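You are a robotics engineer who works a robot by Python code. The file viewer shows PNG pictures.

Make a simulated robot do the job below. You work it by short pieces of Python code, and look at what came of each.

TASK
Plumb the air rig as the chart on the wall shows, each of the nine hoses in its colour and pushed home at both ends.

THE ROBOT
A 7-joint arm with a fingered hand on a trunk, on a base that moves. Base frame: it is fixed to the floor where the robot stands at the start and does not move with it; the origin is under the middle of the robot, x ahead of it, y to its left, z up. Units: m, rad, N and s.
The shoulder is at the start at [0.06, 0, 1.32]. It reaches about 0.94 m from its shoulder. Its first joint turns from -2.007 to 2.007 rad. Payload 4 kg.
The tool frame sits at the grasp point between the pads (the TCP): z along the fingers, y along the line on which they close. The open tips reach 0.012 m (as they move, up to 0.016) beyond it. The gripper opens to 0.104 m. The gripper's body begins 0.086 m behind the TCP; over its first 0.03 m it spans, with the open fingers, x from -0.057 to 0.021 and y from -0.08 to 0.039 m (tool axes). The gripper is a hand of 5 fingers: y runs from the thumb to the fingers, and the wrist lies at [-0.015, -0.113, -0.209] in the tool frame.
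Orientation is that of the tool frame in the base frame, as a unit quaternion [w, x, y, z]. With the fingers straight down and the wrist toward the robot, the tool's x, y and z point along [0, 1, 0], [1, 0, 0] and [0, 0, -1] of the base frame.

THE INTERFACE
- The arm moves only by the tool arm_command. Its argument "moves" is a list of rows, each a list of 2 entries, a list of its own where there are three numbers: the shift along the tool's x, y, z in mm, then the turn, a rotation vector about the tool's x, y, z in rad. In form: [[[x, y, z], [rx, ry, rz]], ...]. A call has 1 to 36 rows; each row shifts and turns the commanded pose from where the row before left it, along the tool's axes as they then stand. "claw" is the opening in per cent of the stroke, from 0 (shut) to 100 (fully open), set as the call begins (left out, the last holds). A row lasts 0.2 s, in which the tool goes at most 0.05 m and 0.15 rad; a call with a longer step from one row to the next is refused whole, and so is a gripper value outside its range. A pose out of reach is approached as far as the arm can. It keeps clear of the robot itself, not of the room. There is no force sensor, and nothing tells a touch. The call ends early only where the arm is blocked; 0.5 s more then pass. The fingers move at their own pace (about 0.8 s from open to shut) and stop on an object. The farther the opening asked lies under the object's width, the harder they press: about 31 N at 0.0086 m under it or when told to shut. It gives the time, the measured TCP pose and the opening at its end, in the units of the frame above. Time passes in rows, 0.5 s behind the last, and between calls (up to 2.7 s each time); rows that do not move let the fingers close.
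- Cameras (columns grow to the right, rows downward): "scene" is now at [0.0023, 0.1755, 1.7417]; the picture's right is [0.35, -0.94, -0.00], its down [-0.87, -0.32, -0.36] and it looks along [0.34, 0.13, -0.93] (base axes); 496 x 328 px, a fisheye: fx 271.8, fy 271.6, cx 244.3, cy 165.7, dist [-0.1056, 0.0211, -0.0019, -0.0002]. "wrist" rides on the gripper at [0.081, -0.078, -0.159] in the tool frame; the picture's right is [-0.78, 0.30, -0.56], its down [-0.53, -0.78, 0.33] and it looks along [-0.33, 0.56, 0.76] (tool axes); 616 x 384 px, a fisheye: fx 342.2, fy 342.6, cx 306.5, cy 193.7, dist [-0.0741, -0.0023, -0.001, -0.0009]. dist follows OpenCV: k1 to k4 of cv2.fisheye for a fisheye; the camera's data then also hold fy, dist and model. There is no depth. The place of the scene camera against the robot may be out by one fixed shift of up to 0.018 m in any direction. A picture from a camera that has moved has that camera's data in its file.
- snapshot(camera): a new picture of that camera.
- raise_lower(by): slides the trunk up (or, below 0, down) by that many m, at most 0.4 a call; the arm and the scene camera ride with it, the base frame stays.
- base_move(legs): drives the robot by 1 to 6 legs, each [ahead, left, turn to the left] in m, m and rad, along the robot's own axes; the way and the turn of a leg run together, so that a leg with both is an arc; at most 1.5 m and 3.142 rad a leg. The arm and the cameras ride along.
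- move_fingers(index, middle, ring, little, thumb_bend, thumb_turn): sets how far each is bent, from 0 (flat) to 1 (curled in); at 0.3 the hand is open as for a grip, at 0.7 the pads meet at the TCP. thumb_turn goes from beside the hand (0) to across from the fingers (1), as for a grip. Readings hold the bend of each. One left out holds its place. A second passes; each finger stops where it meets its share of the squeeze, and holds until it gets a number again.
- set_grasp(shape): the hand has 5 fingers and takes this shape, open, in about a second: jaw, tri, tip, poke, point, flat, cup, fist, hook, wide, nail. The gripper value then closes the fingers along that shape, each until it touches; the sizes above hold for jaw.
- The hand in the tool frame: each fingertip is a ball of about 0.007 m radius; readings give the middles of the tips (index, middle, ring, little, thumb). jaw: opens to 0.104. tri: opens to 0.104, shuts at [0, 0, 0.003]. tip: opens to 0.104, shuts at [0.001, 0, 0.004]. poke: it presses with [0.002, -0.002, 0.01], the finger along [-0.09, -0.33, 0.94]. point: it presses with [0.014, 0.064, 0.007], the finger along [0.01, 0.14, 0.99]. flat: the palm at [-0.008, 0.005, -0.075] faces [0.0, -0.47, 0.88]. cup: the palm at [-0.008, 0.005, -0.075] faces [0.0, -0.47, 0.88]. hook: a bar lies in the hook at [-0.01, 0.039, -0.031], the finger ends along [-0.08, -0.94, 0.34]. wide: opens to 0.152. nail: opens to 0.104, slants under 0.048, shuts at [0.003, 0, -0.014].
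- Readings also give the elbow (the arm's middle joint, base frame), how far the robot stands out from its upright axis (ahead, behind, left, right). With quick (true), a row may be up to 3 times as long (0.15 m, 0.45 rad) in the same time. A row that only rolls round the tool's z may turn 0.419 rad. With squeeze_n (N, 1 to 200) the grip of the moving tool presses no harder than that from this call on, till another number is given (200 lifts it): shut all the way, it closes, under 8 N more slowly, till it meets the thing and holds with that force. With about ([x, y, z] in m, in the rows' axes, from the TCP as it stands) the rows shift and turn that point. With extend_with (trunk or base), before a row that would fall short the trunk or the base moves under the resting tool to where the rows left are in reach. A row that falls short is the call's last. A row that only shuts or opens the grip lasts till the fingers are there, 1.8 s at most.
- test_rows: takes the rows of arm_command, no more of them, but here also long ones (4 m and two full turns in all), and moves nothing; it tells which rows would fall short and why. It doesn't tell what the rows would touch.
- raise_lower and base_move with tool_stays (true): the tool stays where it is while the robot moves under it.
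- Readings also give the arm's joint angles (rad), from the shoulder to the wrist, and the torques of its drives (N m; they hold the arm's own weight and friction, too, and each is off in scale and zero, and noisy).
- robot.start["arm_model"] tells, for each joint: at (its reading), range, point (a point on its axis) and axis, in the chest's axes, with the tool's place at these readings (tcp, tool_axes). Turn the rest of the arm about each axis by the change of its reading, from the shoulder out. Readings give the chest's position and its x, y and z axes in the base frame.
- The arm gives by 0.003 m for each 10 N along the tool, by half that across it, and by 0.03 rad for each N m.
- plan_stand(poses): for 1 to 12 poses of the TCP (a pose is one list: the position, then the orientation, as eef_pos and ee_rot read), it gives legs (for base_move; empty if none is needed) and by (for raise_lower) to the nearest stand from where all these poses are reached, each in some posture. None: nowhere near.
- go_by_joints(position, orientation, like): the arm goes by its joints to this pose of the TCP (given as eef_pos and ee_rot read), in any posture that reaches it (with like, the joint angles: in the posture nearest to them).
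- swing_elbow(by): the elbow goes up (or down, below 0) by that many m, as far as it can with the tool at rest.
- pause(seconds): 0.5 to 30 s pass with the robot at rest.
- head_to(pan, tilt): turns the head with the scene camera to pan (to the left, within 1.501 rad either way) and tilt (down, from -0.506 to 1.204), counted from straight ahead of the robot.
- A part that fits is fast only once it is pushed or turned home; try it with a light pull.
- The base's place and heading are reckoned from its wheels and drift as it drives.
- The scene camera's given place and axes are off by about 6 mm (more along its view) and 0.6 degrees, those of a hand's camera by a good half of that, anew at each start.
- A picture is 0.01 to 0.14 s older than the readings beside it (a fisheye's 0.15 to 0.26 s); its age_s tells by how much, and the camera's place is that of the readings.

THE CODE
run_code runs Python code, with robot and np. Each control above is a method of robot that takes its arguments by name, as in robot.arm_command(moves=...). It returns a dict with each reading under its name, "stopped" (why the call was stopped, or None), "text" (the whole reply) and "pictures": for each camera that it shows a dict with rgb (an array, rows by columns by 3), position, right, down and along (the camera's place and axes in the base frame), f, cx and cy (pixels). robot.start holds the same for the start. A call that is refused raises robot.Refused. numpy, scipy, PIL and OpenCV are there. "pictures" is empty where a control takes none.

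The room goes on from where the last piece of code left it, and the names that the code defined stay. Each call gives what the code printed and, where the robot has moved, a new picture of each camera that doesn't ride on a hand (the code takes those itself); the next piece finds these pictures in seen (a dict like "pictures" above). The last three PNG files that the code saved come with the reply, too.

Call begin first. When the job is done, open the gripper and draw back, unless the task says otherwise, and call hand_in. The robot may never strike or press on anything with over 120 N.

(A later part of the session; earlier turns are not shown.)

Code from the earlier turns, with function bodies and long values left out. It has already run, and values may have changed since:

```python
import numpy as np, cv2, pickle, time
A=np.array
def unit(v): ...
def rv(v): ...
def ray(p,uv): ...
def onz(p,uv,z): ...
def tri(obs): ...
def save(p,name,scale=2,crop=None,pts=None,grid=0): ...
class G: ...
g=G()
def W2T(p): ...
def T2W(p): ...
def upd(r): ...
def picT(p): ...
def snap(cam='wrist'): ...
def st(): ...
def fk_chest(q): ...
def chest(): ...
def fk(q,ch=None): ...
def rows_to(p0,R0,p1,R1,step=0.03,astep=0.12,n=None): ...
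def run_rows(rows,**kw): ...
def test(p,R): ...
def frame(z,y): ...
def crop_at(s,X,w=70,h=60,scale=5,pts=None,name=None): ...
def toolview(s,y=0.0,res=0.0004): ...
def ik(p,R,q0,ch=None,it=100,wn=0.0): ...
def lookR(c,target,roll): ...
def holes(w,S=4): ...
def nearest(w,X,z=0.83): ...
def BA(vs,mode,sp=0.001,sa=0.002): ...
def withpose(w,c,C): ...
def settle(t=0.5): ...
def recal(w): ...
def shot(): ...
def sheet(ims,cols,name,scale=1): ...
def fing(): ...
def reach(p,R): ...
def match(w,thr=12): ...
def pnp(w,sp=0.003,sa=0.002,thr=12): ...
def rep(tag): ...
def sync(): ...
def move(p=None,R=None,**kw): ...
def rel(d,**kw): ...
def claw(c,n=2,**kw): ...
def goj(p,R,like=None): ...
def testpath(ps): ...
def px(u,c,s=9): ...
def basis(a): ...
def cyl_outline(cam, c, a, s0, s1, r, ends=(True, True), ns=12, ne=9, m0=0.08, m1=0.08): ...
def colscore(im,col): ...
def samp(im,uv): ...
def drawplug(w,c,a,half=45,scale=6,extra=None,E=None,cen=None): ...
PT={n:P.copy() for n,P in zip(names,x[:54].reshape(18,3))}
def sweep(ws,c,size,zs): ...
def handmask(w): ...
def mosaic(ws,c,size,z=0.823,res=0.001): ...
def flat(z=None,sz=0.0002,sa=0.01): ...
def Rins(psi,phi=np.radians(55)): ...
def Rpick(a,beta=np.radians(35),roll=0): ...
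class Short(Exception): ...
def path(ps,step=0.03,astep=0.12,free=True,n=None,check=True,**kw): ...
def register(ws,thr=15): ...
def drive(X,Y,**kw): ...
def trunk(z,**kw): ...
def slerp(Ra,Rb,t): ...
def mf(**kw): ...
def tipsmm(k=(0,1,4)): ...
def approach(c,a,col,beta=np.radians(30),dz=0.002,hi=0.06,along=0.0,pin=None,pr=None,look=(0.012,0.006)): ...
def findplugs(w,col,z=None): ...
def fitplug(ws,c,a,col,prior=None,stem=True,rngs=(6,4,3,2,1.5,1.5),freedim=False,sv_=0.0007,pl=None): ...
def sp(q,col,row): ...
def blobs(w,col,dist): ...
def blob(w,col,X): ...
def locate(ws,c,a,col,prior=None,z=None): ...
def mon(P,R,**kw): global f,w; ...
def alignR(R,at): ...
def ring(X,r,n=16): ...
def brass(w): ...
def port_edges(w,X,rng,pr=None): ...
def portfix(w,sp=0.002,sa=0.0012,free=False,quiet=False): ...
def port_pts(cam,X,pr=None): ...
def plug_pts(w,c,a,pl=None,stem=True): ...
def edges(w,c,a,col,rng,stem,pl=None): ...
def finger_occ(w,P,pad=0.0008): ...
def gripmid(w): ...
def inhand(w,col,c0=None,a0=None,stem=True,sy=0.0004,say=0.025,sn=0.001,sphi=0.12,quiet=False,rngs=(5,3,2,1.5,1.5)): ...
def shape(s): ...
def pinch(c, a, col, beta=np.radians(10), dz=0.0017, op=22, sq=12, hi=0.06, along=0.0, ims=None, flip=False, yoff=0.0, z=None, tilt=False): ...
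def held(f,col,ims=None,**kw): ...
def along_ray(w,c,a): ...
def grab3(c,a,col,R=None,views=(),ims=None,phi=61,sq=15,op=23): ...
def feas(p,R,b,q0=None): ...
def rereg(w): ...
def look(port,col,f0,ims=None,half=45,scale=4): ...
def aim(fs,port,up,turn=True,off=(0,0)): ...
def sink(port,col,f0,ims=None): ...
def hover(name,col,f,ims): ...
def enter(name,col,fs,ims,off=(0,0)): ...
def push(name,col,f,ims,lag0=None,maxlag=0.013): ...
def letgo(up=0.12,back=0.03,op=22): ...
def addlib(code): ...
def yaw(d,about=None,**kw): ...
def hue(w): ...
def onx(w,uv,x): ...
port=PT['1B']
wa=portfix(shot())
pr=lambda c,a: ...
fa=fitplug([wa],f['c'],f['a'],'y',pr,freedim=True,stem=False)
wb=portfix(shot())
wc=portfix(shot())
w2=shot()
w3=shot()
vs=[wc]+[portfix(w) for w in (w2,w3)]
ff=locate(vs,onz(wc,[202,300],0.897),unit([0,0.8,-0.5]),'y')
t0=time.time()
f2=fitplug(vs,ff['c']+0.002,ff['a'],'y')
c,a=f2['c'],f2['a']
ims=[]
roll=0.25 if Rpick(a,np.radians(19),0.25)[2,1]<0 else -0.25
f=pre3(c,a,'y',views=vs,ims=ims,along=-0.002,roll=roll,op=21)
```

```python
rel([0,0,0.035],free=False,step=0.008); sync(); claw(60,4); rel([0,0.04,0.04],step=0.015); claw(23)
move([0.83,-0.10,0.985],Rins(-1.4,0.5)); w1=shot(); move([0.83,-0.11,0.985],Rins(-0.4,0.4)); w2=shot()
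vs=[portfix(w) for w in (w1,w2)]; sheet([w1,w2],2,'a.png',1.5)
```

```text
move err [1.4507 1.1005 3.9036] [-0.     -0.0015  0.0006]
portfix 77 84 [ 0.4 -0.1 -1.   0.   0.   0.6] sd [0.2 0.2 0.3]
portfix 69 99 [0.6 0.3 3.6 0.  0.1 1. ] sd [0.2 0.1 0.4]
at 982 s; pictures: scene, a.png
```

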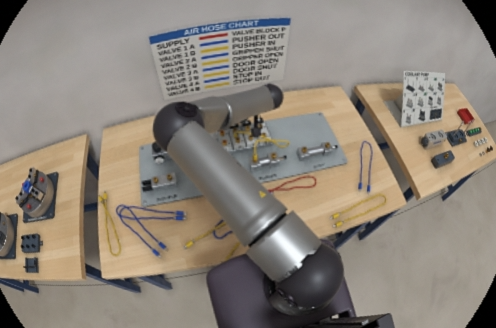

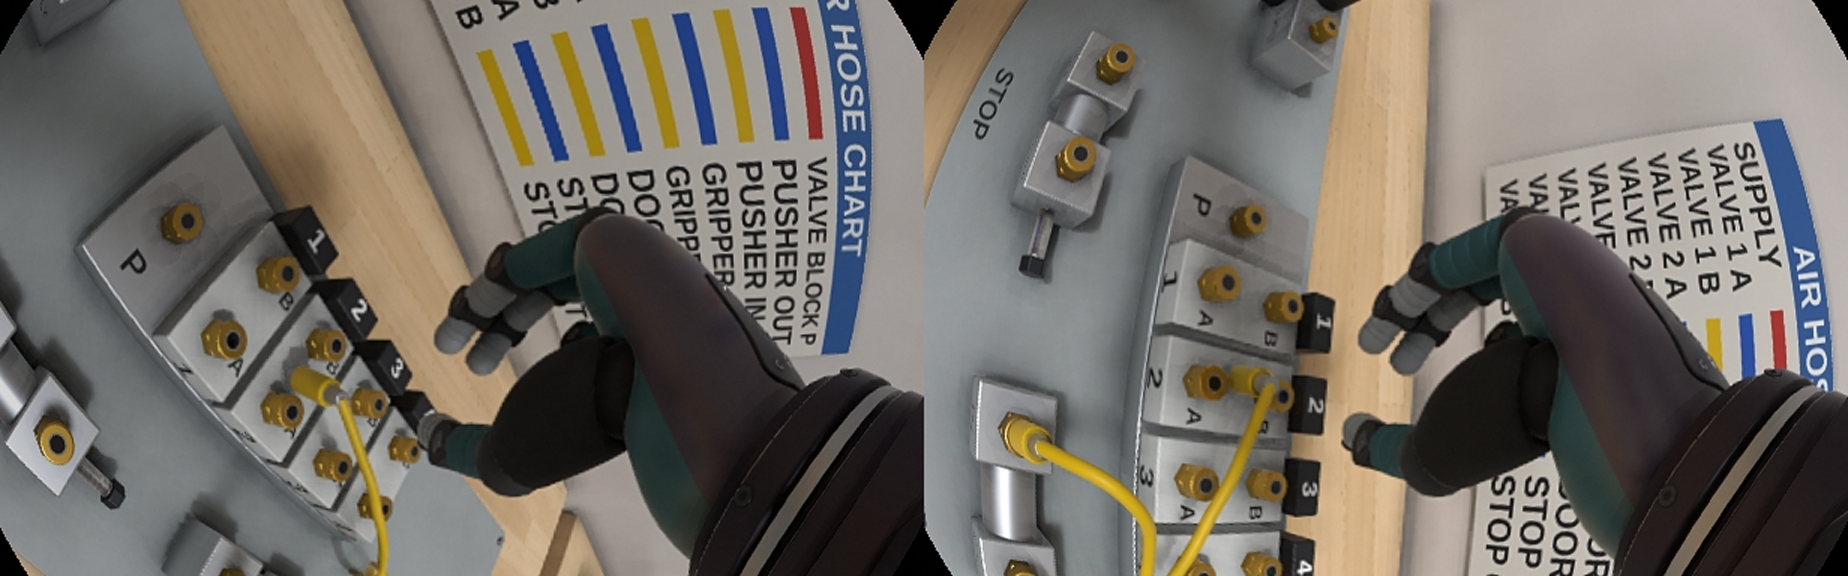

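```python
def simgrip(phi0,n0,mode='pos',F=14,mu=0.55,kc=3.6,kx=3.0,ax0=0.0,hose=25.,T=30,rest=None,sp=8.6,creep=0.08,verbose=False):
    # mm, N; overdamped, regularised Coulomb friction; hose: torque hose*(angle/0.6) toward the starting direction, saturating
    a=A([np.sin(phi0),0,np.cos(phi0)]); a0=a.copy(); nn=A([-np.cos(phi0),0,np.sin(phi0)]); c=nn*n0+a*ax0
    nom=A([[sp,15.,0.4],[-sp,15.,0.4],[0,-15.,-0.6]]); sg=A([-1,-1,1.]); K=A([[kx,kc,kc*2],[kx,kc,kc*2],[2*kx,2*kc,4*kc]]); B=nom.copy(); kp=A([4.5,4.5,8.]); share=A([F/2,F/2,F]); dt=0.01; v=np.zeros(15); lim=(10.7-F/3.6+14)/2
    for it in range(int(T/dt)):
        M=np.diag(np.r_[[0.02]*3,[2.0]*3,[0.1]*9]); f=np.zeros(15); N=np.zeros(3)
        for i in range(3):
            s=np.clip((B[i]-c)@a,-13,13); q=c+a*s; d=B[i]-q; L=np.linalg.norm(d); n=d/L; pen=14-L; sl=slice(6+3*i,9+3*i); f[sl]+=K[i]*(nom[i]-B[i]); M[sl,sl]+=np.diag(K[i])*dt
            if pen>0:
                N[i]=kp[i]*pen; r=q+n*7-c; J=np.zeros((3,15)); J[:,:3]=np.eye(3); J[:,3:6]=-A([[0,-r[2],r[1]],[r[2],0,-r[0]],[-r[1],r[0],0]]); J[:,sl]=-np.eye(3)
                P=np.eye(3)-np.outer(n,n); vt=np.linalg.norm(P@J@v); b=min(1/creep,mu*N[i]/(vt+1e-9)); M+=b*J.T@P@J+kp[i]*dt*np.outer(J.T@n,J.T@n); f+=J.T@(-n*N[i])
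            fy=K[i][1]*abs(nom[i][1]-B[i][1])
            if (fy<share[i] and (mode=='force' or -sg[i]*nom[i][1]>lim)): nom[i][1]+=sg[i]*dt*8
        k=np.cross(a,a0); f[3:6]+=hose*np.clip(np.linalg.norm(k)/0.5,0,1)*k/(np.linalg.norm(k)+1e-9)
        v=np.linalg.solve(M,f); c=c+v[:3]*dt; a=rv(v[3:6]*dt)@a; B+=v[6:].reshape(3,3)*dt
        if it*dt>2 and (N[2]<0.5 or N[:2].max()<0.3): return 'lost %.0fs'%(it*dt)
    return 'phi %.0f ay %.2f x %.1f F %.0f'%(np.degrees(np.arctan2(a[0],a[2])),a[1],c[0]-c[2]*a[0]/a[2],N[2])
t0=time.time()
for mode in ('pos','force'):
    for ph in (15,30,40,55):
        print(mode,ph,[simgrip(np.radians(ph),n0,mode,T=14) for n0 in (-1.5,0.5,1.5)])
print(time.time()-t0)
```

```text
pos 15 ['phi 10 ay -0.06 x 1.4 F 6', 'phi 9 ay -0.02 x -0.8 F 6', 'phi 10 ay 0.00 x -1.5 F 6']
pos 30 ['phi 20 ay -0.10 x 1.8 F 7', 'phi 18 ay 0.00 x -1.1 F 7', 'phi 20 ay 0.04 x -2.0 F 7']
pos 40 ['phi 27 ay -0.11 x 2.4 F 7', 'phi 24 ay 0.02 x -1.5 F 7', 'phi 27 ay 0.06 x -2.6 F 7']
pos 55 ['phi 39 ay -0.13 x 3.8 F 8', 'phi 42 ay -0.00 x -1.3 F 10', 'phi 38 ay 0.08 x -4.0 F 8']
force 15 ['lost 5s', 'lost 4s', 'lost 5s']
force 30 ['lost 6s', 'lost 5s', 'lost 6s']
force 40 ['lost 6s', 'lost 5s', 'lost 6s']
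force 55 ['lost 8s', 'phi 39 ay -0.04 x -1.7 F 14', 'lost 7s']
8.027940511703491
at 982 s; pictures: none, as the robot has not moved
```

```python
vs=[portfix(w,sp=0.001) for w in (w1,w2)]
c0,e=tri([(vs[0],(208,258)),(vs[1],(217,253))]); print(c0,e)
ff=fitplug(vs,c0,unit([0,0.2,-1]),'y'); print(ff['c'],ff['a'],ff['n'],ff['rms'],ff['D']*1000)
c,a=ff['c'],ff['a']; ims=[drawplug(w,ff['c']+d,ff['a'],50,3) for w,d in zip(vs,ff['D'])]
move(c+[0,0,0.05],Rins(-1.5,0.7)); w3=portfix(shot()); vs.append(w3); ff=fitplug(vs,c,a,'y'); print(ff['c'],ff['a'],ff['n'],ff['rms'],ff['D']*1000); c,a=ff['c'],ff['a']
ims.append(drawplug(w3,ff['c'],ff['a'],50,3)); sheet(ims,6,'a.png')
```

```text
portfix 78 84 [ 0.4 -0.1 -0.9  0.1 -0.   0.6] sd [0.2 0.2 0.3]
portfix 88 98 [ 0.4  0.2 -0.3  0.1 -0.1  0.8] sd [0.2 0.1 0.3]
[ 0.8298 -0.1091  0.8997] [0.6, 0.6]
[ 0.8317 -0.1099  0.8986] [ 0.1912  0.1095 -0.9754] 83 0.32632208109335165 [[-0.3757 -0.3387  0.2787]
 [ 0.3754  0.3389 -0.2786]]
move err [ 0.9602 -0.14   -4.1701] [ 0.0018  0.0041 -0.0021]
portfix 91 97 [ 0.9  1.   0.2 -0.5  0.2  1.2] sd [0.1 0.2 0.1]
[ 0.831  -0.1095  0.8996] [ 0.2009  0.1035 -0.9741] 132 0.2788407208039017 [[-0.2218 -0.0673  0.225 ]
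 [ 0.3558 -0.1093 -0.3761]
 [-0.1341  0.1769  0.1512]]
at 985 s; pictures: scene, a.png
```

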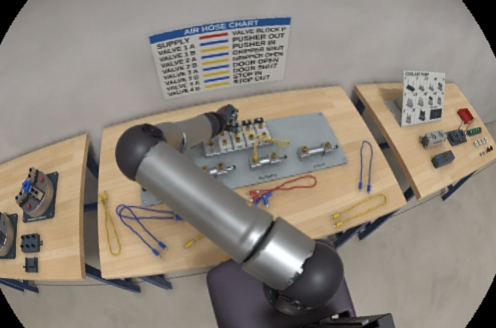

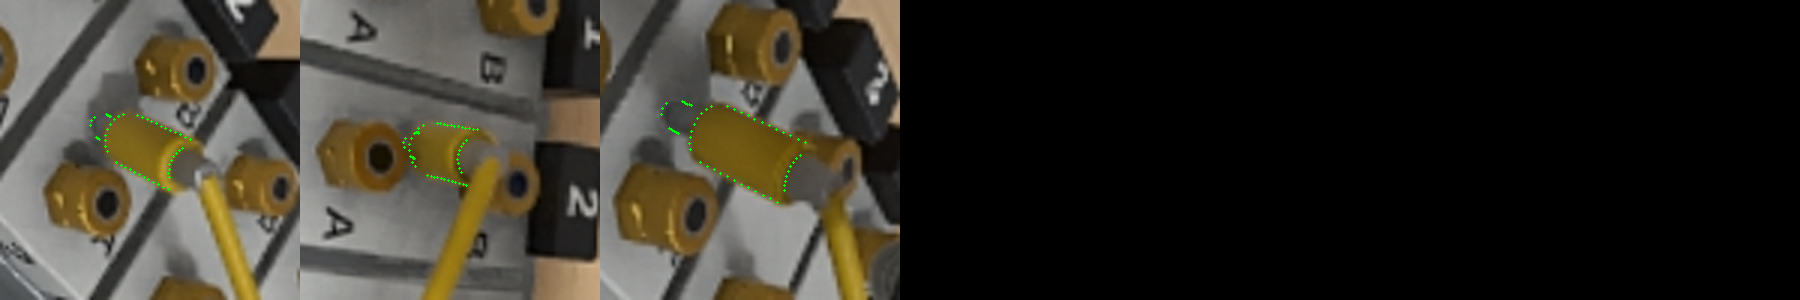

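```python
addlib('''
def Rgrab(a,yh,phi):
    a=unit(a); y=unit(A(yh,float)-a*(a@A(yh,float))); u=np.cross(y,a); ph=np.radians(phi); return frame(a*np.cos(ph)-u*np.sin(ph),y)
def inhand(w,col,c0=None,a0=None,stem=True,sphi=0.15,say=0.05,quiet=False,rngs=(5,3,2,1.5),**kw):
    tp,tR=w['tp'],w['tR']; mid=gripmid(w); T=w['tips']; tri3=abs(T[1][1]-T[0][1])<0.008 and T[1][2]>-0.01
    c0=mid if c0 is None else c0; a0=A([0.82,0,0.574]) if a0 is None else a0
    def dist(ct,at):
        d=T[[0,1,4]]-ct; return np.linalg.norm(d-np.outer(d@at,at),axis=1)
    def pr(c,a):
        ct=tR.T@(c-tp); at=tR.T@a; d=dist(ct,at); q=[at[1]/say,(at@unit(np.cross(a0,[0,1,0])))/sphi,((ct-mid)@unit(np.cross(at,[0,1,0])))/(0.0015 if tri3 else 0.003)]
        if tri3: q+=[((d[0]+d[1])/2-d[2]-0.0003)/0.0007,(d[0]-d[1])/0.0009]
        else: q+=[(d[0]-d[2])/0.0008]
        return A(q)
    f=fitplug([w],tp+tR@c0,tR@a0,col,pr,stem=stem,rngs=rngs,freedim=True); f['ct']=tR.T@(f['c']-tp); f['at']=tR.T@f['a']; f['dist']=dist(f['ct'],f['at'])
    f['tipt']=f['ct']+f['at']*(PL['h']+PL['lt']); f['noff']=(f['ct']-mid)@unit(np.cross(f['at'],[0,1,0])); f['phi']=np.degrees(np.arctan2(f['at'][0],f['at'][2])); f['w']=w
    if not quiet: print('%.0f c'%g.last['t'],(f['ct']*1000).round(1),'ay %.3f'%f['at'][1],'phi %.1f'%f['phi'],'n %.1f'%(f['noff']*1000),'tip',(f['tipt']*1000).round(1),'d',(f['dist']*1000).round(1),'fit',f['n'],f['nall'],round(f['rms'],2),tipsmm())
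    return f
''')
RG=Rgrab(a,[1,0,0],10); ims=[]; PG=A([0,0.0003,0.0032])
f=pre3(c,a,'y',R=RG,views=vs,ims=ims,along=-0.004,op=20)
claw(6,4,squeeze_n=200); f=held(f,'y',ims)
rel([0,0,0.035],step=0.012); f=held(f,'y',ims)
for k in range(2): settle(3); f=held(f,'y',ims)
sheet([cv2.resize(i,None,fx=1.25,fy=1.25) for i in ims],5,'a.png'); save(f['w'],'b.png',1.5)
```

```text
plug [ 0.8315 -0.1103  0.8991] [ 0.193  0.101 -0.976] 206 220 0.28 [[0.7, -1.1, 0.2], [-0.4, -0.3, -0.3]]
pre ax 1.7 y 0.1 n 1.2 [-0.4 -0.  -0.3] 38
pre ax 1.0 y -0.6 n 0.2 [-0.1 -0.4  0.2] 35
996 c [3.7 4.1 1.8] ay -0.128 phi -0.9 n -3.7 tip [ 3.3  0.8 26.9] d [10.6 13.3 13. ] fit 25 28 0.31 [[9.4, 12.7, 4.3], [-8.8, 8.6, 3.1], [-0.3, -8.5, 2.3]]
998 c [1.6 1.5 7. ] ay -0.105 phi -0.7 n -2.3 tip [ 1.3 -1.1 32.2] d [11.8 13.8 13.3] fit 40 42 0.25 [[9.1, 10.9, 5.0], [-9.4, 10.2, 3.0], [-1.2, -11.1, 2.8]]
1002 c [1.3 2.  7.5] ay -0.092 phi 0.6 n -1.5 tip [ 1.6 -0.4 32.7] d [11.  13.2 12.9] fit 37 37 0.14 [[9.0, 10.1, 3.7], [-9.4, 10.2, 3.0], [-0.3, -10.5, 3.3]]
1006 c [1.6 1.8 6.8] ay -0.095 phi 1.1 n -1.7 tip [ 2.1 -0.6 32. ] d [10.8 13.5 13.1] fit 36 36 0.17 [[8.5, 10.4, 4.3], [-9.4, 10.2, 3.0], [0.1, -10.9, 3.0]]
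at 1006 s; pictures: scene, a.png, b.png
```

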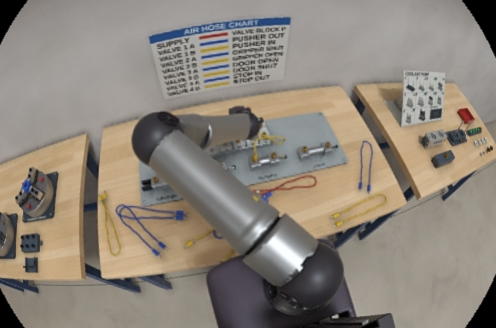

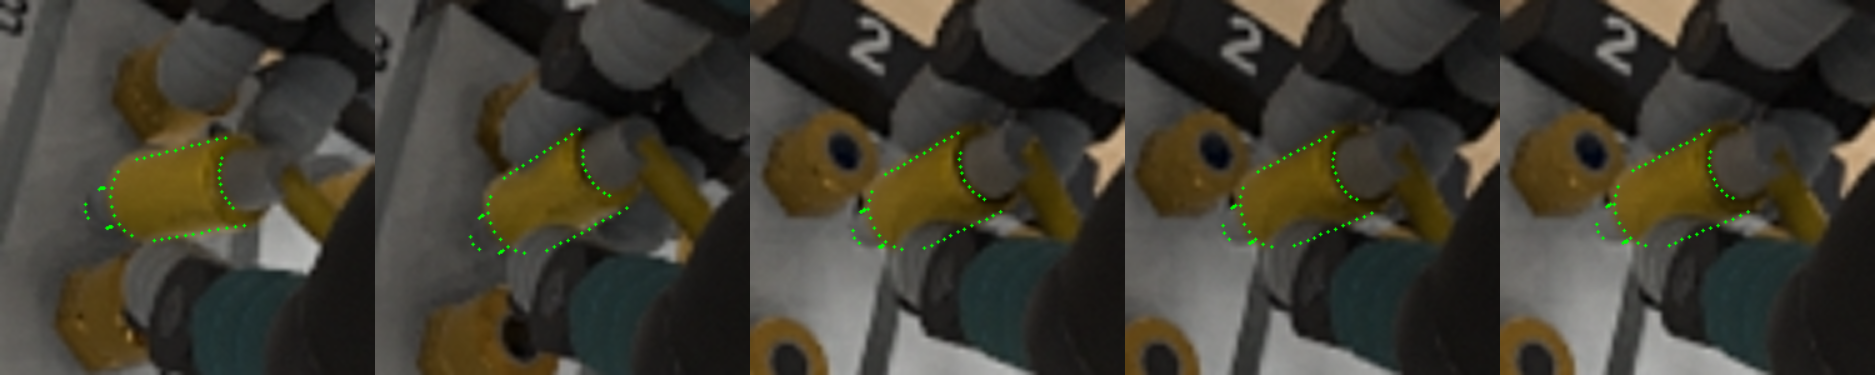

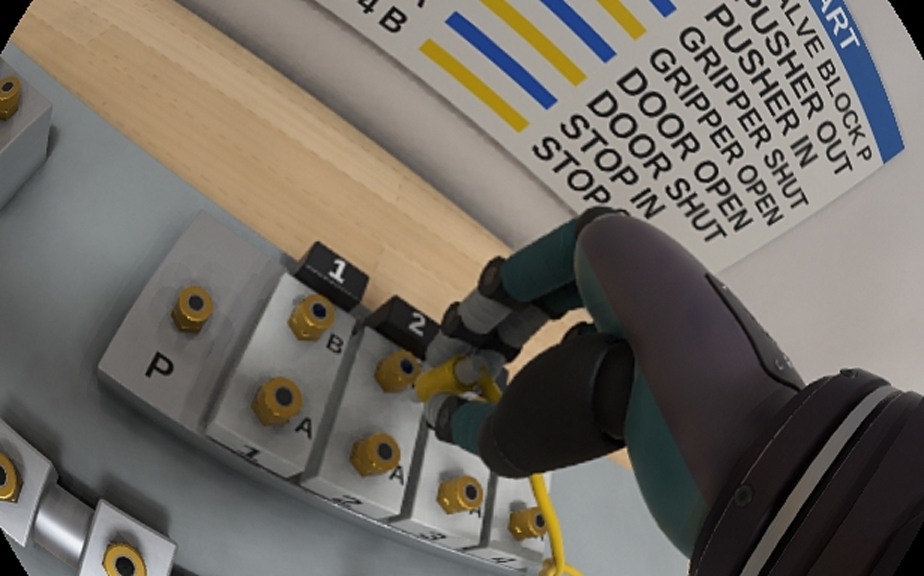

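```python
ims=[]; claw(2.9,3); f=held(f,'y',ims); print(g.last['opening'],g.last['bend'])
for k in range(2): settle(3); f=held(f,'y',ims)
sheet([cv2.resize(i,None,fx=1.5,fy=1.5) for i in ims],5,'a.png')
```

```text
1008 c [2.7 2.4 5.3] ay -0.101 phi -2.5 n -2.8 tip [ 1.6 -0.1 30.4] d [11.3 13.5 12.8] fit 36 36 0.23 [[9.1, 12.0, 3.7], [-9.4, 8.4, 2.1], [0.2, -9.9, 3.0]]
0.0055 [0.65, 0.7, 1.0, 1.0, 0.68, 1.0]
1011 c [2.8 2.3 5.3] ay -0.115 phi -0.0 n -2.8 tip [ 2.8 -0.6 30.5] d [11.3 13.5 12.7] fit 42 42 0.25 [[9.1, 12.0, 3.7], [-9.4, 8.4, 2.1], [0.2, -9.9, 3.0]]
1015 c [2.8 2.3 5.3] ay -0.117 phi -0.0 n -2.8 tip [ 2.8 -0.6 30.4] d [11.3 13.4 12.7] fit 40 40 0.24 [[9.1, 12.0, 3.7], [-9.4, 8.4, 2.1], [0.2, -9.9, 3.0]]
at 1015 s; pictures: scene
```

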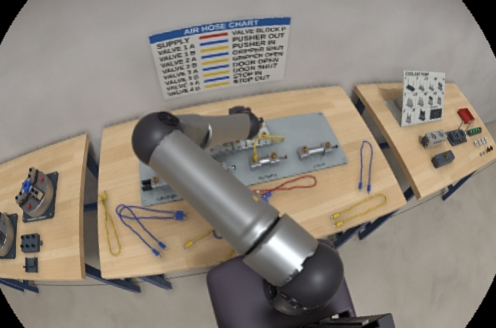

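```python
addlib('''
def look(port,col,f0,ims=None,half=40,scale=4.5,sp=0.0015):
    w=portfix(shot(),sp=sp,quiet=True); f=inhand(w,col,f0['ct'],f0['at'],quiet=True); tip=f['c']+f['a']*(PL['h']+PL['lt']); e=tip-port
    d=unit((port-w['position'])*[1,1,0]); l=np.cross([0,0,1],d); f['e']=e; f['d']=d; f['l']=l; f['w']=w; f['lag']=g.cp-w['tp']; f['t']=g.last['t']; f['tz']=w['tp'][2]-port[2]; g.f=f
    r=unit(tip-w['position']); f['e0']=e-r*e[2]/r[2]
    print('%.0f tip d %.1f l %.1f up %.1f (d0 %.1f) tz %.1f | tilt %.0f %.0f | c'%(f['t'],e@d*1000,e@l*1000,e[2]*1000,f['e0']@d*1000,f['tz']*1000,np.degrees(f['a']@d),np.degrees(f['a']@l)),(f['ct']*1000).round(1),'phi %.1f ay %.2f'%(f['phi'],f['at'][1]),'fit',f['n'],'%.2f'%f['rms'],w['nfix'],'| lag',(f['lag']*1000).round(1),g.last['joint torques'][1])
    if ims is not None: ims.append(drawplug(w,f['c'],f['a'],half,scale,extra=ring(port,0.004,10),cen=port+[0,0,0.012]))
    if f['n']<10: 
        if ims is not None: sheet(ims,5,'a.png')
        save(w,'b.png',2); raise Short('plug fit lost')
    return f
def inspose(name,f,psi,up):
    R=alignR(Rins(psi,np.radians(f['phi'])),f['at']); return PT[name]+[0,0,up]-R@f['tipt'],R
''')
ims=[]; port=PT['1B']; p,Ri=inspose('1B',f,-1.4,0.012)
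path([(p+[0,0,0.012],Ri),(p,Ri)],step=0.015,astep=0.1)
f=look(port,'y',f,ims); aim([f],port,0.004); f=look(port,'y',f); aim([f],port,0.003,turn=False); f=look(port,'y',f,ims)
rel(-f['e']*[0.8,0.8,0],free=False)
for k in range(4):
    rel([0,0,-0.002],free=False); f=look(port,'y',f,ims if k else None)
sheet(ims,5,'a.png')
```

```text
1017 tip d -0.6 l 0.2 up 10.5 (d0 6.9) tz 40.8 | tilt 1 3 | c [2.9 1.4 5.2] phi 2.0 ay -0.07 fit 33 0.18 56 | lag [-0.   0.3  1.3] -21.09
1018 tip d 1.1 l 0.8 up 4.7 (d0 4.3) tz 35.5 | tilt 1 1 | c [2.6 1.4 5.5] phi 2.1 ay -0.05 fit 39 0.14 54 | lag [-0.9  0.   0.3] -21.46
1020 tip d -1.7 l -0.8 up 3.4 (d0 0.7) tz 33.7 | tilt 0 -0 | c [3.2 1.3 4.9] phi 1.7 ay -0.07 fit 40 0.11 55 | lag [0.3 0.2 0.4] -21.26
1021 tip d -0.8 l 2.1 up 1.1 (d0 -0.0) tz 31.5 | tilt 0 3 | c [3.4 0.8 5.1] phi 4.0 ay -0.03 fit 42 0.23 52 | lag [-0.3 -0.7  0.5] -21.16
1023 tip d 0.8 l -0.3 up -0.7 (d0 0.3) tz 29.9 | tilt -0 -2 | c [2.9 1.4 5.3] phi 1.2 ay -0.09 fit 45 0.22 48 | lag [-0.8  0.3  0.2] -21.3
1024 tip d -0.4 l 0.1 up -2.5 (d0 -2.1) tz 28.0 | tilt -1 0 | c [3.  1.1 5.2] phi 2.9 ay -0.08 fit 41 0.26 49 | lag [-0.3  0.1  0. ] -20.47
1026 tip d 0.5 l -0.2 up -4.9 (d0 -2.8) tz 26.5 | tilt -2 -1 | c [1.9 2.1 6.2] phi 2.8 ay -0.10 fit 38 0.22 49 | lag [-0.  -0.1 -0.5] -19.27
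at 1026 s; pictures: scene, a.png
```

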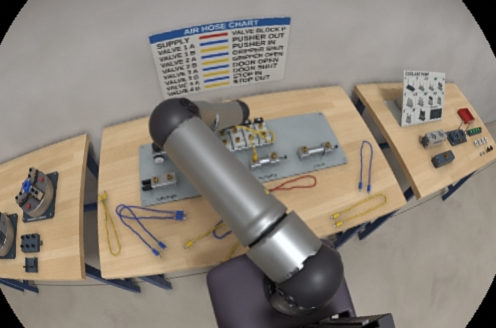

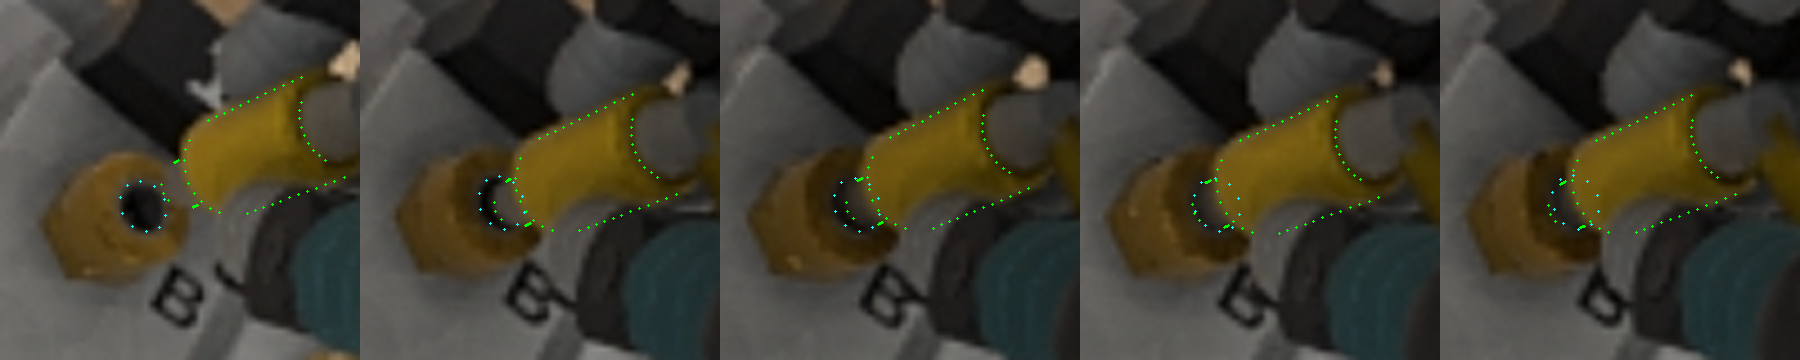

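```python
ims=[]
for k in range(8):
    rel([0,0,-0.0025],free=False); f=look(port,'y',f,ims if k%2 else None); print('   ',tipsmm())
    if f['lag'][2]<-0.009 or (f['e'][2]<-0.0105 and f['lag'][2]<-0.004): break
f=sink(port,'y',f,ims)
sheet(ims,5,'a.png')
```

```text
1027 tip d 0.0 l -0.8 up -6.0 (d0 -4.1) tz 24.4 | tilt -2 -2 | c [2.4 1.4 5.2] phi 2.6 ay -0.12 fit 32 0.23 50 | lag [-0.5  0.4 -0.9] -19.34
    [[9.1, 11.8, 3.8], [-7.9, 8.4, 3.9], [1.4, -10.3, 2.0]]
1028 tip d 0.1 l -0.3 up -7.1 (d0 -4.9) tz 22.9 | tilt -3 -2 | c [2.5 2.7 4.9] phi 2.4 ay -0.13 fit 27 0.19 49 | lag [ 0.1  0.1 -1.8] -18.7
    [[9.4, 11.6, 3.6], [-9.7, 6.6, 2.6], [-0.3, -9.0, 2.0]]
1030 tip d -1.1 l -0.7 up -7.9 (d0 -6.6) tz 20.0 | tilt -4 -2 | c [2.3 2.2 2.7] phi 3.1 ay -0.15 fit 30 0.28 51 | lag [ 0.1 -0.1 -1.5] -18.8
    [[8.8, 12.4, 5.1], [-8.9, 7.8, 4.2], [0.7, -10.4, 3.6]]
1031 tip d -0.6 l -0.7 up -8.2 (d0 -6.4) tz 17.7 | tilt -5 -2 | c [1.8 2.7 0.9] phi 4.1 ay -0.16 fit 25 0.24 49 | lag [-0.3  0.1 -1.7] -18.63
    [[8.2, 10.7, 4.0], [-9.4, 8.0, 3.8], [1.0, -9.9, 3.0]]
1032 tip d -1.0 l -0.8 up -7.8 (d0 -6.5) tz 16.7 | tilt -5 -2 | c [ 2.   2.5 -0.6] phi 4.4 ay -0.16 fit 28 0.23 50 | lag [-0.2  0.2 -3.1] -17.69
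    [[8.2, 10.7, 4.0], [-9.1, 6.5, 3.9], [1.0, -9.9, 3.0]]
1034 tip d -0.7 l -0.9 up -8.3 (d0 -6.7) tz 13.1 | tilt -5 -2 | c [ 1.9  3.  -3.7] phi 3.7 ay -0.16 fit 28 0.20 48 | lag [-0.1  0.3 -2. ] -18.26
    [[8.2, 10.7, 4.0], [-9.0, 6.7, 4.0], [1.0, -9.9, 3.0]]
1035 tip d -0.4 l -0.7 up -8.8 (d0 -6.8) tz 10.5 | tilt -5 -2 | c [ 1.7  3.3 -5.7] phi 4.1 ay -0.16 fit 31 0.22 46 | lag [-0.2  0.5 -2. ] -18.9
    [[8.2, 10.7, 4.0], [-9.0, 7.3, 2.7], [-0.3, -9.9, 3.4]]
1036 tip d -0.1 l -0.6 up -8.3 (d0 -6.4) tz 7.3 | tilt -4 -2 | c [ 1.6  3.9 -9.4] phi 3.4 ay -0.14 fit 36 0.22 50 | lag [ 0.2  0.3 -1.2] -19.5
    [[8.9, 11.5, 4.9], [-9.5, 7.1, 3.9], [0.6, -10.3, 2.7]]
1037 gap 4.3 c [ 1.5  3.3 -9.7] a [-0.07  0.02] fit 31 0.24 tool z 7.4 lag [-0.1  0.  -1.3] tq -19.88 held True
at 1037 s; pictures: scene, a.png
```

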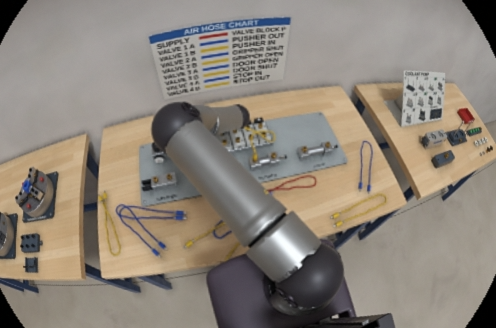

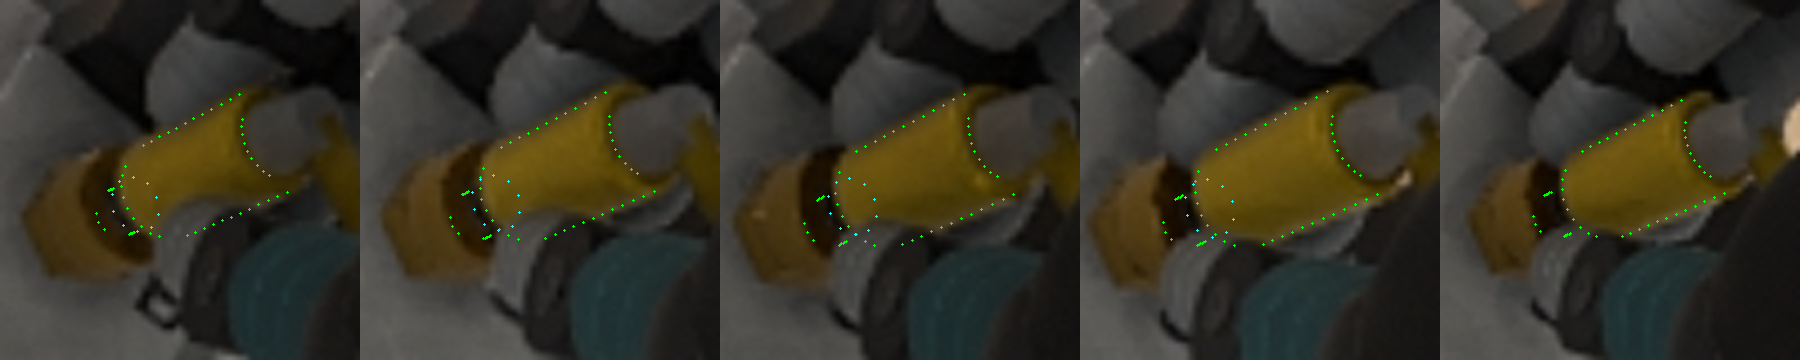

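```python
ims=[]; claw(16,3); f=sink(port,'y',f,ims); c=f['c'].copy()
dz=(c[2]+0.0205+0.0032)-f['w']['tp'][2]; tgt=c-f['a']*0.02; e=tgt-(f['w']['tp']+f['w']['tR']@A([0,0.0005,0.0032]))
rel([e[0],e[1],dz+0.001],free=False,step=0.006); f['ct']=g.R.T@(c-g.p); f=sink(port,'y',f,ims)
if f['n']>15 and f['gap']<0.007:
    claw(0,4,squeeze_n=12); f=sink(port,'y',f,ims); print(tipsmm())
    for k in range(6):
        rel([0,0,-0.003],free=False); f['ct']=g.R.T@(f['c']-g.p); f=sink(port,'y',f,ims if k%2 else None); print('   ',tipsmm())
        if f['lag'][2]<-0.009 or f['gap']<0.002: break
sheet(ims,5,'a.png')
```

```text
1039 gap 4.5 c [  1.7   3.1 -11.4] a [-0.06  0.04] fit 40 0.25 tool z 6.0 lag [-0.1  0.4  0. ] tq -21.04 held True
1041 gap 3.7 c [ 1.7 -1.  26.4] a [-0.07  0.03] fit 33 0.22 tool z 43.2 lag [ 0.6  0.4 -0.9] tq -20.88 held True
1044 gap 4.3 c [ 1.6 -0.2 26.2] a [-0.07  0.  ] fit 22 0.26 tool z 43.5 lag [ 1.1  0.  -1.3] tq -20.68 held False
[[6.4, -4.5, 0.9], [-8.5, 6.6, 4.9], [-0.7, -8.8, 3.2]]
1045 gap 3.4 c [ 2.3 -0.3 25.9] a [-0.12  0.01] fit 21 0.26 tool z 42.3 lag [-0.1  0.7 -3.1] tq -18.43 held False
    [[6.4, -4.9, 0.5], [-7.3, 7.4, 5.2], [-0.7, -8.8, 3.2]]
1046 gap 4.5 c [ 2.8 -1.4 24.4] a [-0.1  -0.03] fit 22 0.24 tool z 42.0 lag [-0.9  0.4 -5.8] tq -14.61 held False
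    [[6.4, -4.9, 0.5], [-7.3, 7.4, 5.2], [-0.7, -8.8, 3.2]]
1047 gap 4.8 c [ 3.2 -1.7 23.8] a [-0.09 -0.04] fit 22 0.18 tool z 41.8 lag [-0.9  0.5 -8.6] tq -12.12 held False
    [[6.4, -4.9, 0.5], [-7.3, 7.4, 5.2], [0.8, -6.8, 3.8]]
1048 gap 5.3 c [ 2.  -2.6 22.2] a [-0.07 -0.05] fit 20 0.20 tool z 40.7 lag [ -1.2  -1.1 -10.5] tq -9.73 held False
    [[6.4, -4.9, 0.5], [-8.8, 7.0, 3.8], [0.0, -6.6, 3.0]]
at 1048 s; pictures: scene, a.png
```

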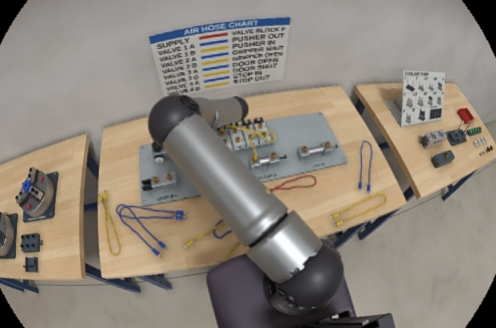

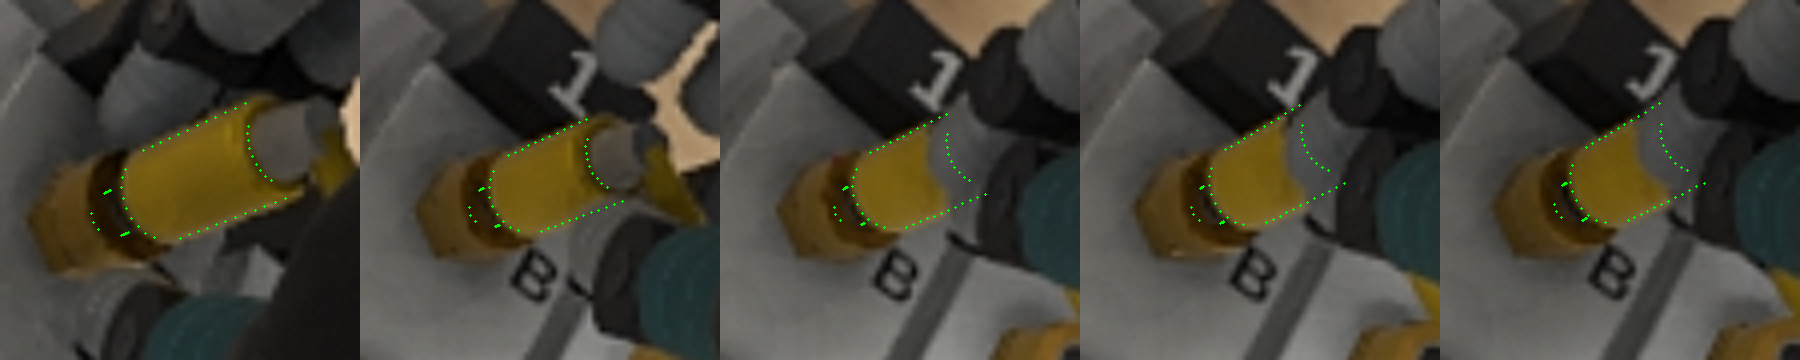

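```python
rel([0,0,0.012],free=False,step=0.004); claw(25,3); sync(); rel([0,0.012,0.02],step=0.01)
addlib('''
def gaps(w,ns,cols,ims=None):
    out={}
    for n,col in zip(ns,cols):
        port=PT[n]; f=fitplug([w],port+[0,0,0.016],[0,0,-1],col,lambda c,a:np.r_[((c+a*0.016)[:2]-port[:2])/0.0003,a[:2]/0.06],stem=False,rngs=(7,4,2,1.5,1.5))
        out[n]=f; f['gap']=f['c'][2]-PL['h']-port[2]; print(n,'gap %.1f'%(f['gap']*1000),f['a'][:2].round(2),f['n'],f['nall'],round(f['rms'],2))
        if ims is not None:
            h=int(np.clip(0.03*342/np.linalg.norm(port-w['position']),20,60)); ims.append(cv2.resize(drawplug(w,f['c'],f['a'],h,6,cen=port+[0,0,0.008]),(360,360),interpolation=cv2.INTER_AREA))
    return out
''')
R=Rins(-1.45,np.radians(60)); move(PT['1B']+[0.0,0.035,0.035],R); w=portfix(shot()); ims=[]; gaps(w,['1B','PI'],'yy',ims); sheet(ims,2,'a.png',1.5); save(w,'b.png',1.5)
```

```text
portfix 100 107 [-0.9  0.3 -0.5 -1.2  0.3  1.3] sd [0.2 0.5 0.2]
1B gap 6.8 [-0.03 -0.03] 31 31 0.16
PI gap 3.0 [0. 0.] 0 0 9
at 1055 s; pictures: scene, a.png, b.png
```

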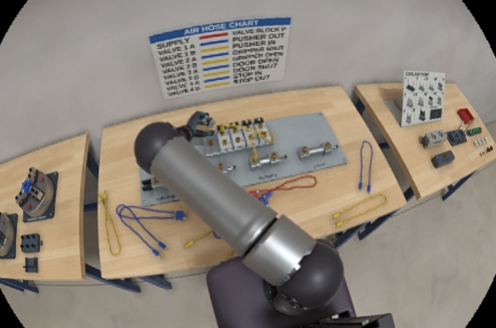

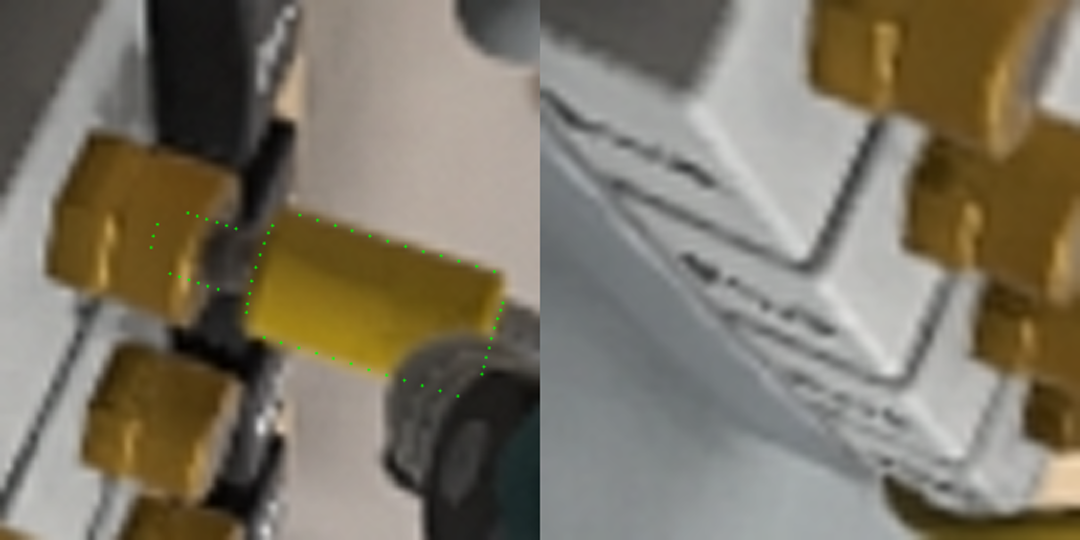

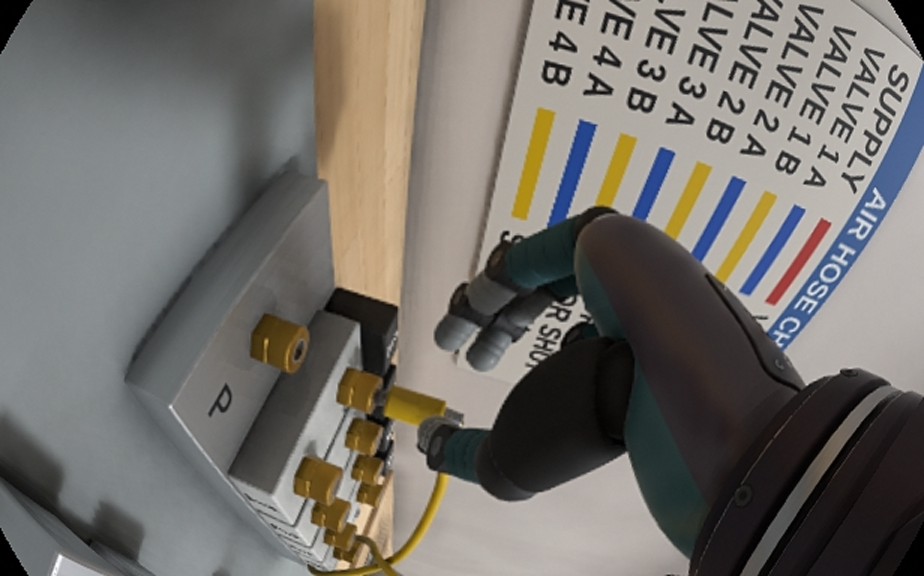

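```python
addlib('''
def seat(port,col,f0,ims=None,rngs=(5,3,2,1.5)):
    w=portfix(shot(),quiet=True)
    f=fitplug([w],f0['c'],f0['a'],col,lambda c,a:np.r_[((c+a*(c[2]-port[2]+0.002))[:2]-port[:2])/0.0002,a[:2]/0.05],stem=False,rngs=rngs)
    f['ct']=w['tR'].T@(f['c']-w['tp']); f['w']=w; f['gap']=f['c'][2]-PL['h']-port[2]; f['lag']=g.cp-w['tp']; g.f=f; f['tq']=g.last['joint torques'][1]
    gm=w['tp']+w['tR']@gripmid(w); f['rel']=gm-f['c']
    print('%.0f gap %.1f'%(g.last['t'],f['gap']*1000),'a',f['a'][:2].round(2),'fit',f['n'],'%.2f'%f['rms'],w['nfix'],'grip-c',(f['rel']*1000).round(1),'lag',(f['lag']*1000).round(1),'tq',f['tq'],'y',(w['tips'][[0,4],1]*1000).round(1))
    if ims is not None: ims.append(drawplug(w,f['c'],f['a'],45,4,cen=port+[0,0,0.018]))
    return f
''')
ims=[]; port=PT['1B']; f=dict(c=port+[0,0,0.0198],a=A([0,0,-1.])); shape('tip'); claw(20,2); R=Rins(-1.45,np.radians(50)); PINT=A([0.0007,-0.0008,0.0038])
gp=f['c']+[0,0,0.0185]; move(gp-R@PINT-R[:,2]*0.015,R); move(gp-R@PINT,R,step=0.006); f=seat(port,'y',f)
for k in range(2):
    e=(f['c']-f['a']*0.0185)-(f['w']['tp']+f['w']['tR']@PINT); print(e*1000)
    if np.linalg.norm(e)>0.0007: rel(e,free=False); f=seat(port,'y',f)
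claw(0,4,squeeze_n=14); f=seat(port,'y',f,ims); tq0=f['tq']
for k in range(6):
    rel([0,0,-0.003],free=False); f=seat(port,'y',f,ims if k%2 else None)
    if f['lag'][2]<-0.013 or f['gap']<0.0025 or f['rel'][2]<0.012: break
sheet(ims+[drawplug(f['w'],f['c'],f['a'],45,4)],5,'a.png')
```

```text
1060 gap 6.6 a [-0.04  0.02] fit 37 0.38 110 grip-c [-1.3 -0.1 18.1] lag [-0.1 -0.2  1. ] tq -22.19 y [ 17.1 -18.8]
[ 1.9407 -0.5195  0.8849]
1061 gap 6.7 a [-0.02  0.  ] fit 41 0.34 111 grip-c [ 1.  -1.  19.8] lag [-0.2 -0.2  0.2] tq -22.29 y [ 17.1 -18.8]
[-0.6565  0.6845 -0.7879]
1062 gap 6.3 a [-0.03  0.01] fit 40 0.35 114 grip-c [ 0.7 -0.4 18.5] lag [-0.6  0.1  1.1] tq -22.45 y [ 17.1 -18.8]
1065 gap 7.0 a [ 0.04 -0.06] fit 37 0.33 110 grip-c [-2.4  8.6 29.8] lag [-0.6 -0.4  1.3] tq -22.32 y [  7.1 -11.3]
1066 gap 7.2 a [ 0.04 -0.05] fit 34 0.33 107 grip-c [-2.   8.4 29.5] lag [-1.1 -0.7 -1.6] tq -19.68 y [  6.3 -10.6]
1067 gap 7.1 a [ 0.03 -0.07] fit 36 0.30 107 grip-c [ 2.6 -1.4 16.9] lag [-2.1 -0.6 -3.5] tq -16.83 y [  6.9 -10.6]
1068 gap 7.0 a [ 0.02 -0.05] fit 34 0.30 110 grip-c [ 1.9 -0.7 16.6] lag [-1.7 -1.1 -5.8] tq -15.44 y [  7.  -10.6]
1070 gap 6.9 a [-0.   -0.06] fit 33 0.36 108 grip-c [ 2.2 -0.5 16.6] lag [-2.2 -1.7 -8.3] tq -13.22 y [  7. -10.]
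1070 gap 6.7 a [-0.03 -0.06] fit 33 0.35 109 grip-c [ 2.9  0.2 15.6] lag [ -2.9  -2.2 -10.4] tq -10.94 y [  8.2 -10. ]
1072 gap 6.7 a [-0.05 -0.08] fit 27 0.40 106 grip-c [ 3.3 -0.2 14.6] lag [ -3.3  -2.6 -12.8] tq -8.92 y [ 8.4 -9.8]
at 1071 s; pictures: scene, a.png
```

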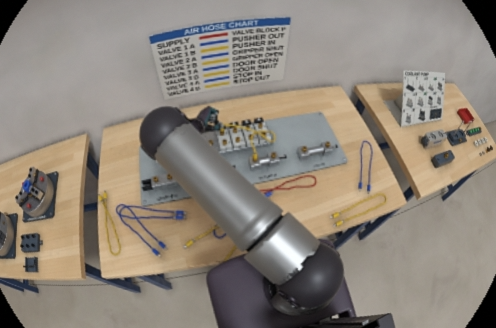

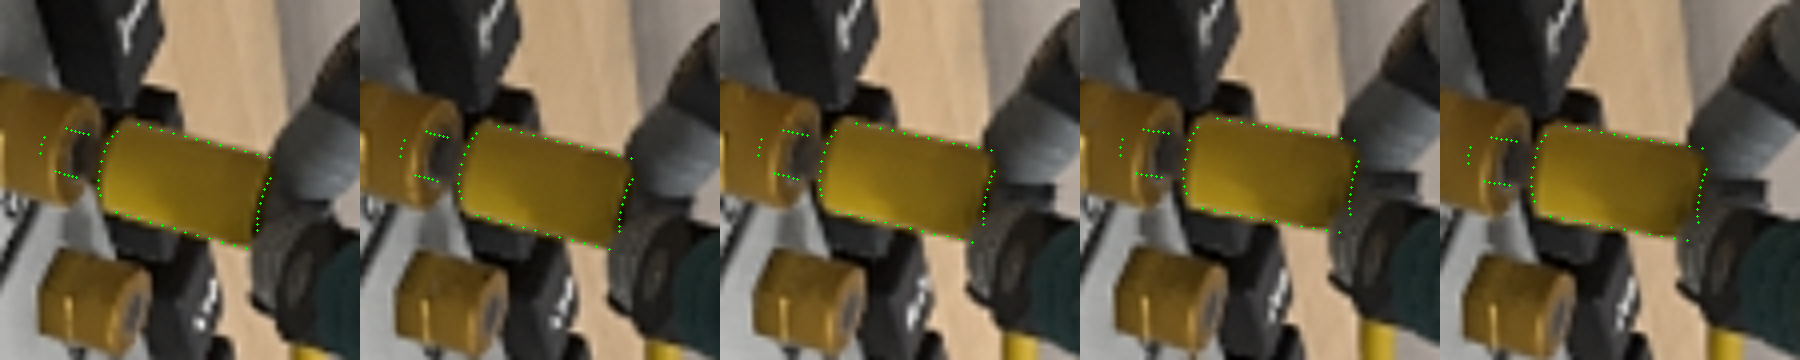

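```python
ims=[]
for k in range(4):
    e=f['a']*[1,1,0]*0.035; e*=min(1,0.002/(np.linalg.norm(e)+1e-9)); rel(e,free=False); f=seat(port,'y',f,ims,rngs=(8,5,3,2,1.5))
    if f['gap']<0.0025 or f['rel'][2]<0.011: break
sheet(ims,5,'a.png'); print(g.last['joint torques'])
```

```text
1072 gap 6.7 a [-0.04 -0.09] fit 32 0.37 106 grip-c [ 3.6 -0.4 15. ] lag [ -3.9  -4.3 -12.5] tq -7.86 y [ 8.4 -8.5]
1074 gap 6.5 a [-0.04 -0.06] fit 30 0.38 105 grip-c [ 3.2 -0.3 15.4] lag [ -4.   -5.5 -12.7] tq -7.19 y [ 9.  -8.5]
1074 gap 6.5 a [-0.02 -0.04] fit 31 0.37 99 grip-c [ 3.2 -0.8 15.6] lag [ -4.6  -6.2 -12.8] tq -8.06 y [ 9.  -8.5]
Traceback (most recent call last):
  File "code120", line 3, in <module>
    e=f['a']*[1,1,0]*0.035; e*=min(1,0.002/(np.linalg.norm(e)+1e-9)); rel(e,free=False); f=seat(port,'y',f,ims,rngs=(8,5,3,2,1.5))
                                                                      ~~~^^^^^^^^^^^^^^
Short: stopped or off: None [0.0056 0.0068 0.0134]
t: 1075.0
eef_pos: [0.7612, 0.4146, 0.9264]
ee_rot: [0.388, 0.387, 0.818, -0.174]
opening: 0.001
shape: tip
bend: [0.67, 0.96, 0.99, 1.0, 0.69, 1.0]
fingertips: [[0.0011, 0.009, 0.0043], [-0.0094, -0.0042, -0.052], [-0.0257, -0.0058, -0.0611], [-0.0363, -0.0074, -0.0672], [-0.0026, -0.0091, 0.003]]
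joint angles: [-0.572, 1.36, -0.401, 1.229, 1.777, -0.581, -1.805]
joint torques: [4.61, -7.47, 0.77
at 1075 s; pictures: scene
```

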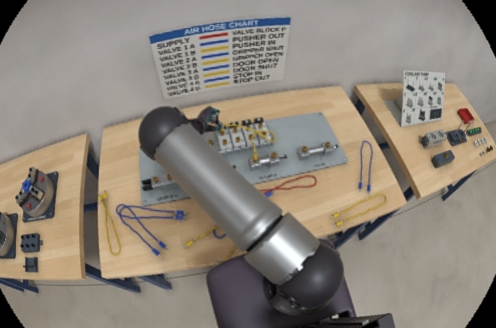

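```python
addlib('''
def jac():
    p,R,P,Ax=fk(g.q); return np.cross(Ax,g.p-P)
def force(tq0):
    # force of the hand on the thing, from the change of the drive torques
    J=jac(); d=A(g.last['joint torques'])-tq0; W=1/A([1,1.2,1,0.8,0.35,0.35,0.25])
    return np.linalg.lstsq(J*W[:,None],d*W,rcond=None)[0]
def path(ps,step=0.03,astep=0.12,free=True,n=None,check=True,**kw):
    rows=[]; p0,R0_=g.cp,g.cR
    if check:
        ok,t=testpath(ps)
        if not ok: raise Short(t)
    for p,R in ps:
        p=p0 if p is None else A(p,float); R=R0_ if R is None else R
        rows+=rows_to(p0,R0_,p,R,step,astep,n); p0,R0_=p,R
    r=run_rows(rows,**kw); g.cp,g.cR=p0,R0_
    e=g.p-g.cp; w_=Rot.from_matrix(g.cR.T@g.R).as_rotvec()
    if r.get('stopped') or np.linalg.norm(e)>(0.015 if free else 0.03):
        sync(); raise Short('stopped or off: %s %s %s'%(r.get('stopped'),e,r['text'][:100]))
    elif free:
        if np.linalg.norm(e)>0.005 or np.linalg.norm(w_)>0.02: print('move err',e*1000,w_)
        g.cp=g.cp+e*(0.4 if np.linalg.norm(e)<0.004 else 0.9); g.cR=g.cR@rv(0.7*w_)
    return r
''')
tqL=A(g.last['joint torques']); qL=g.q.copy(); g.cp=g.p-A([0.0056,0.0068,0.0134]); g.cR=R.copy()
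rel([0.004,0.006,0.016],free=False,step=0.004); claw(20,3); f=seat(port,'y',f); tq0=A(g.last['joint torques'])
print(tqL,tq0,qL-g.q); print('force then',np.linalg.lstsq(jac(),tqL-tq0,rcond=None)[0])
w=f['w']; save(w,'a.png',6,(230,190,350,300))
```

```text
1078 gap 6.0 a [-0.    0.04] fit 38 0.36 111 grip-c [ 1.1  1.7 18.4] lag [ 0.8 -2.   0.1] tq -22.11 y [ 17.6 -17.9]
[ 4.61 -7.47  0.77  4.47  1.62  1.67  0.33] [  0.38 -22.11  -3.77  -4.74  -0.36  -0.82   0.05] [-0.005  0.023 -0.019 -0.014 -0.012  0.007  0.033]
force then [ -4.4181  -6.8432 -22.0747]
at 1078 s; pictures: scene, a.png
```

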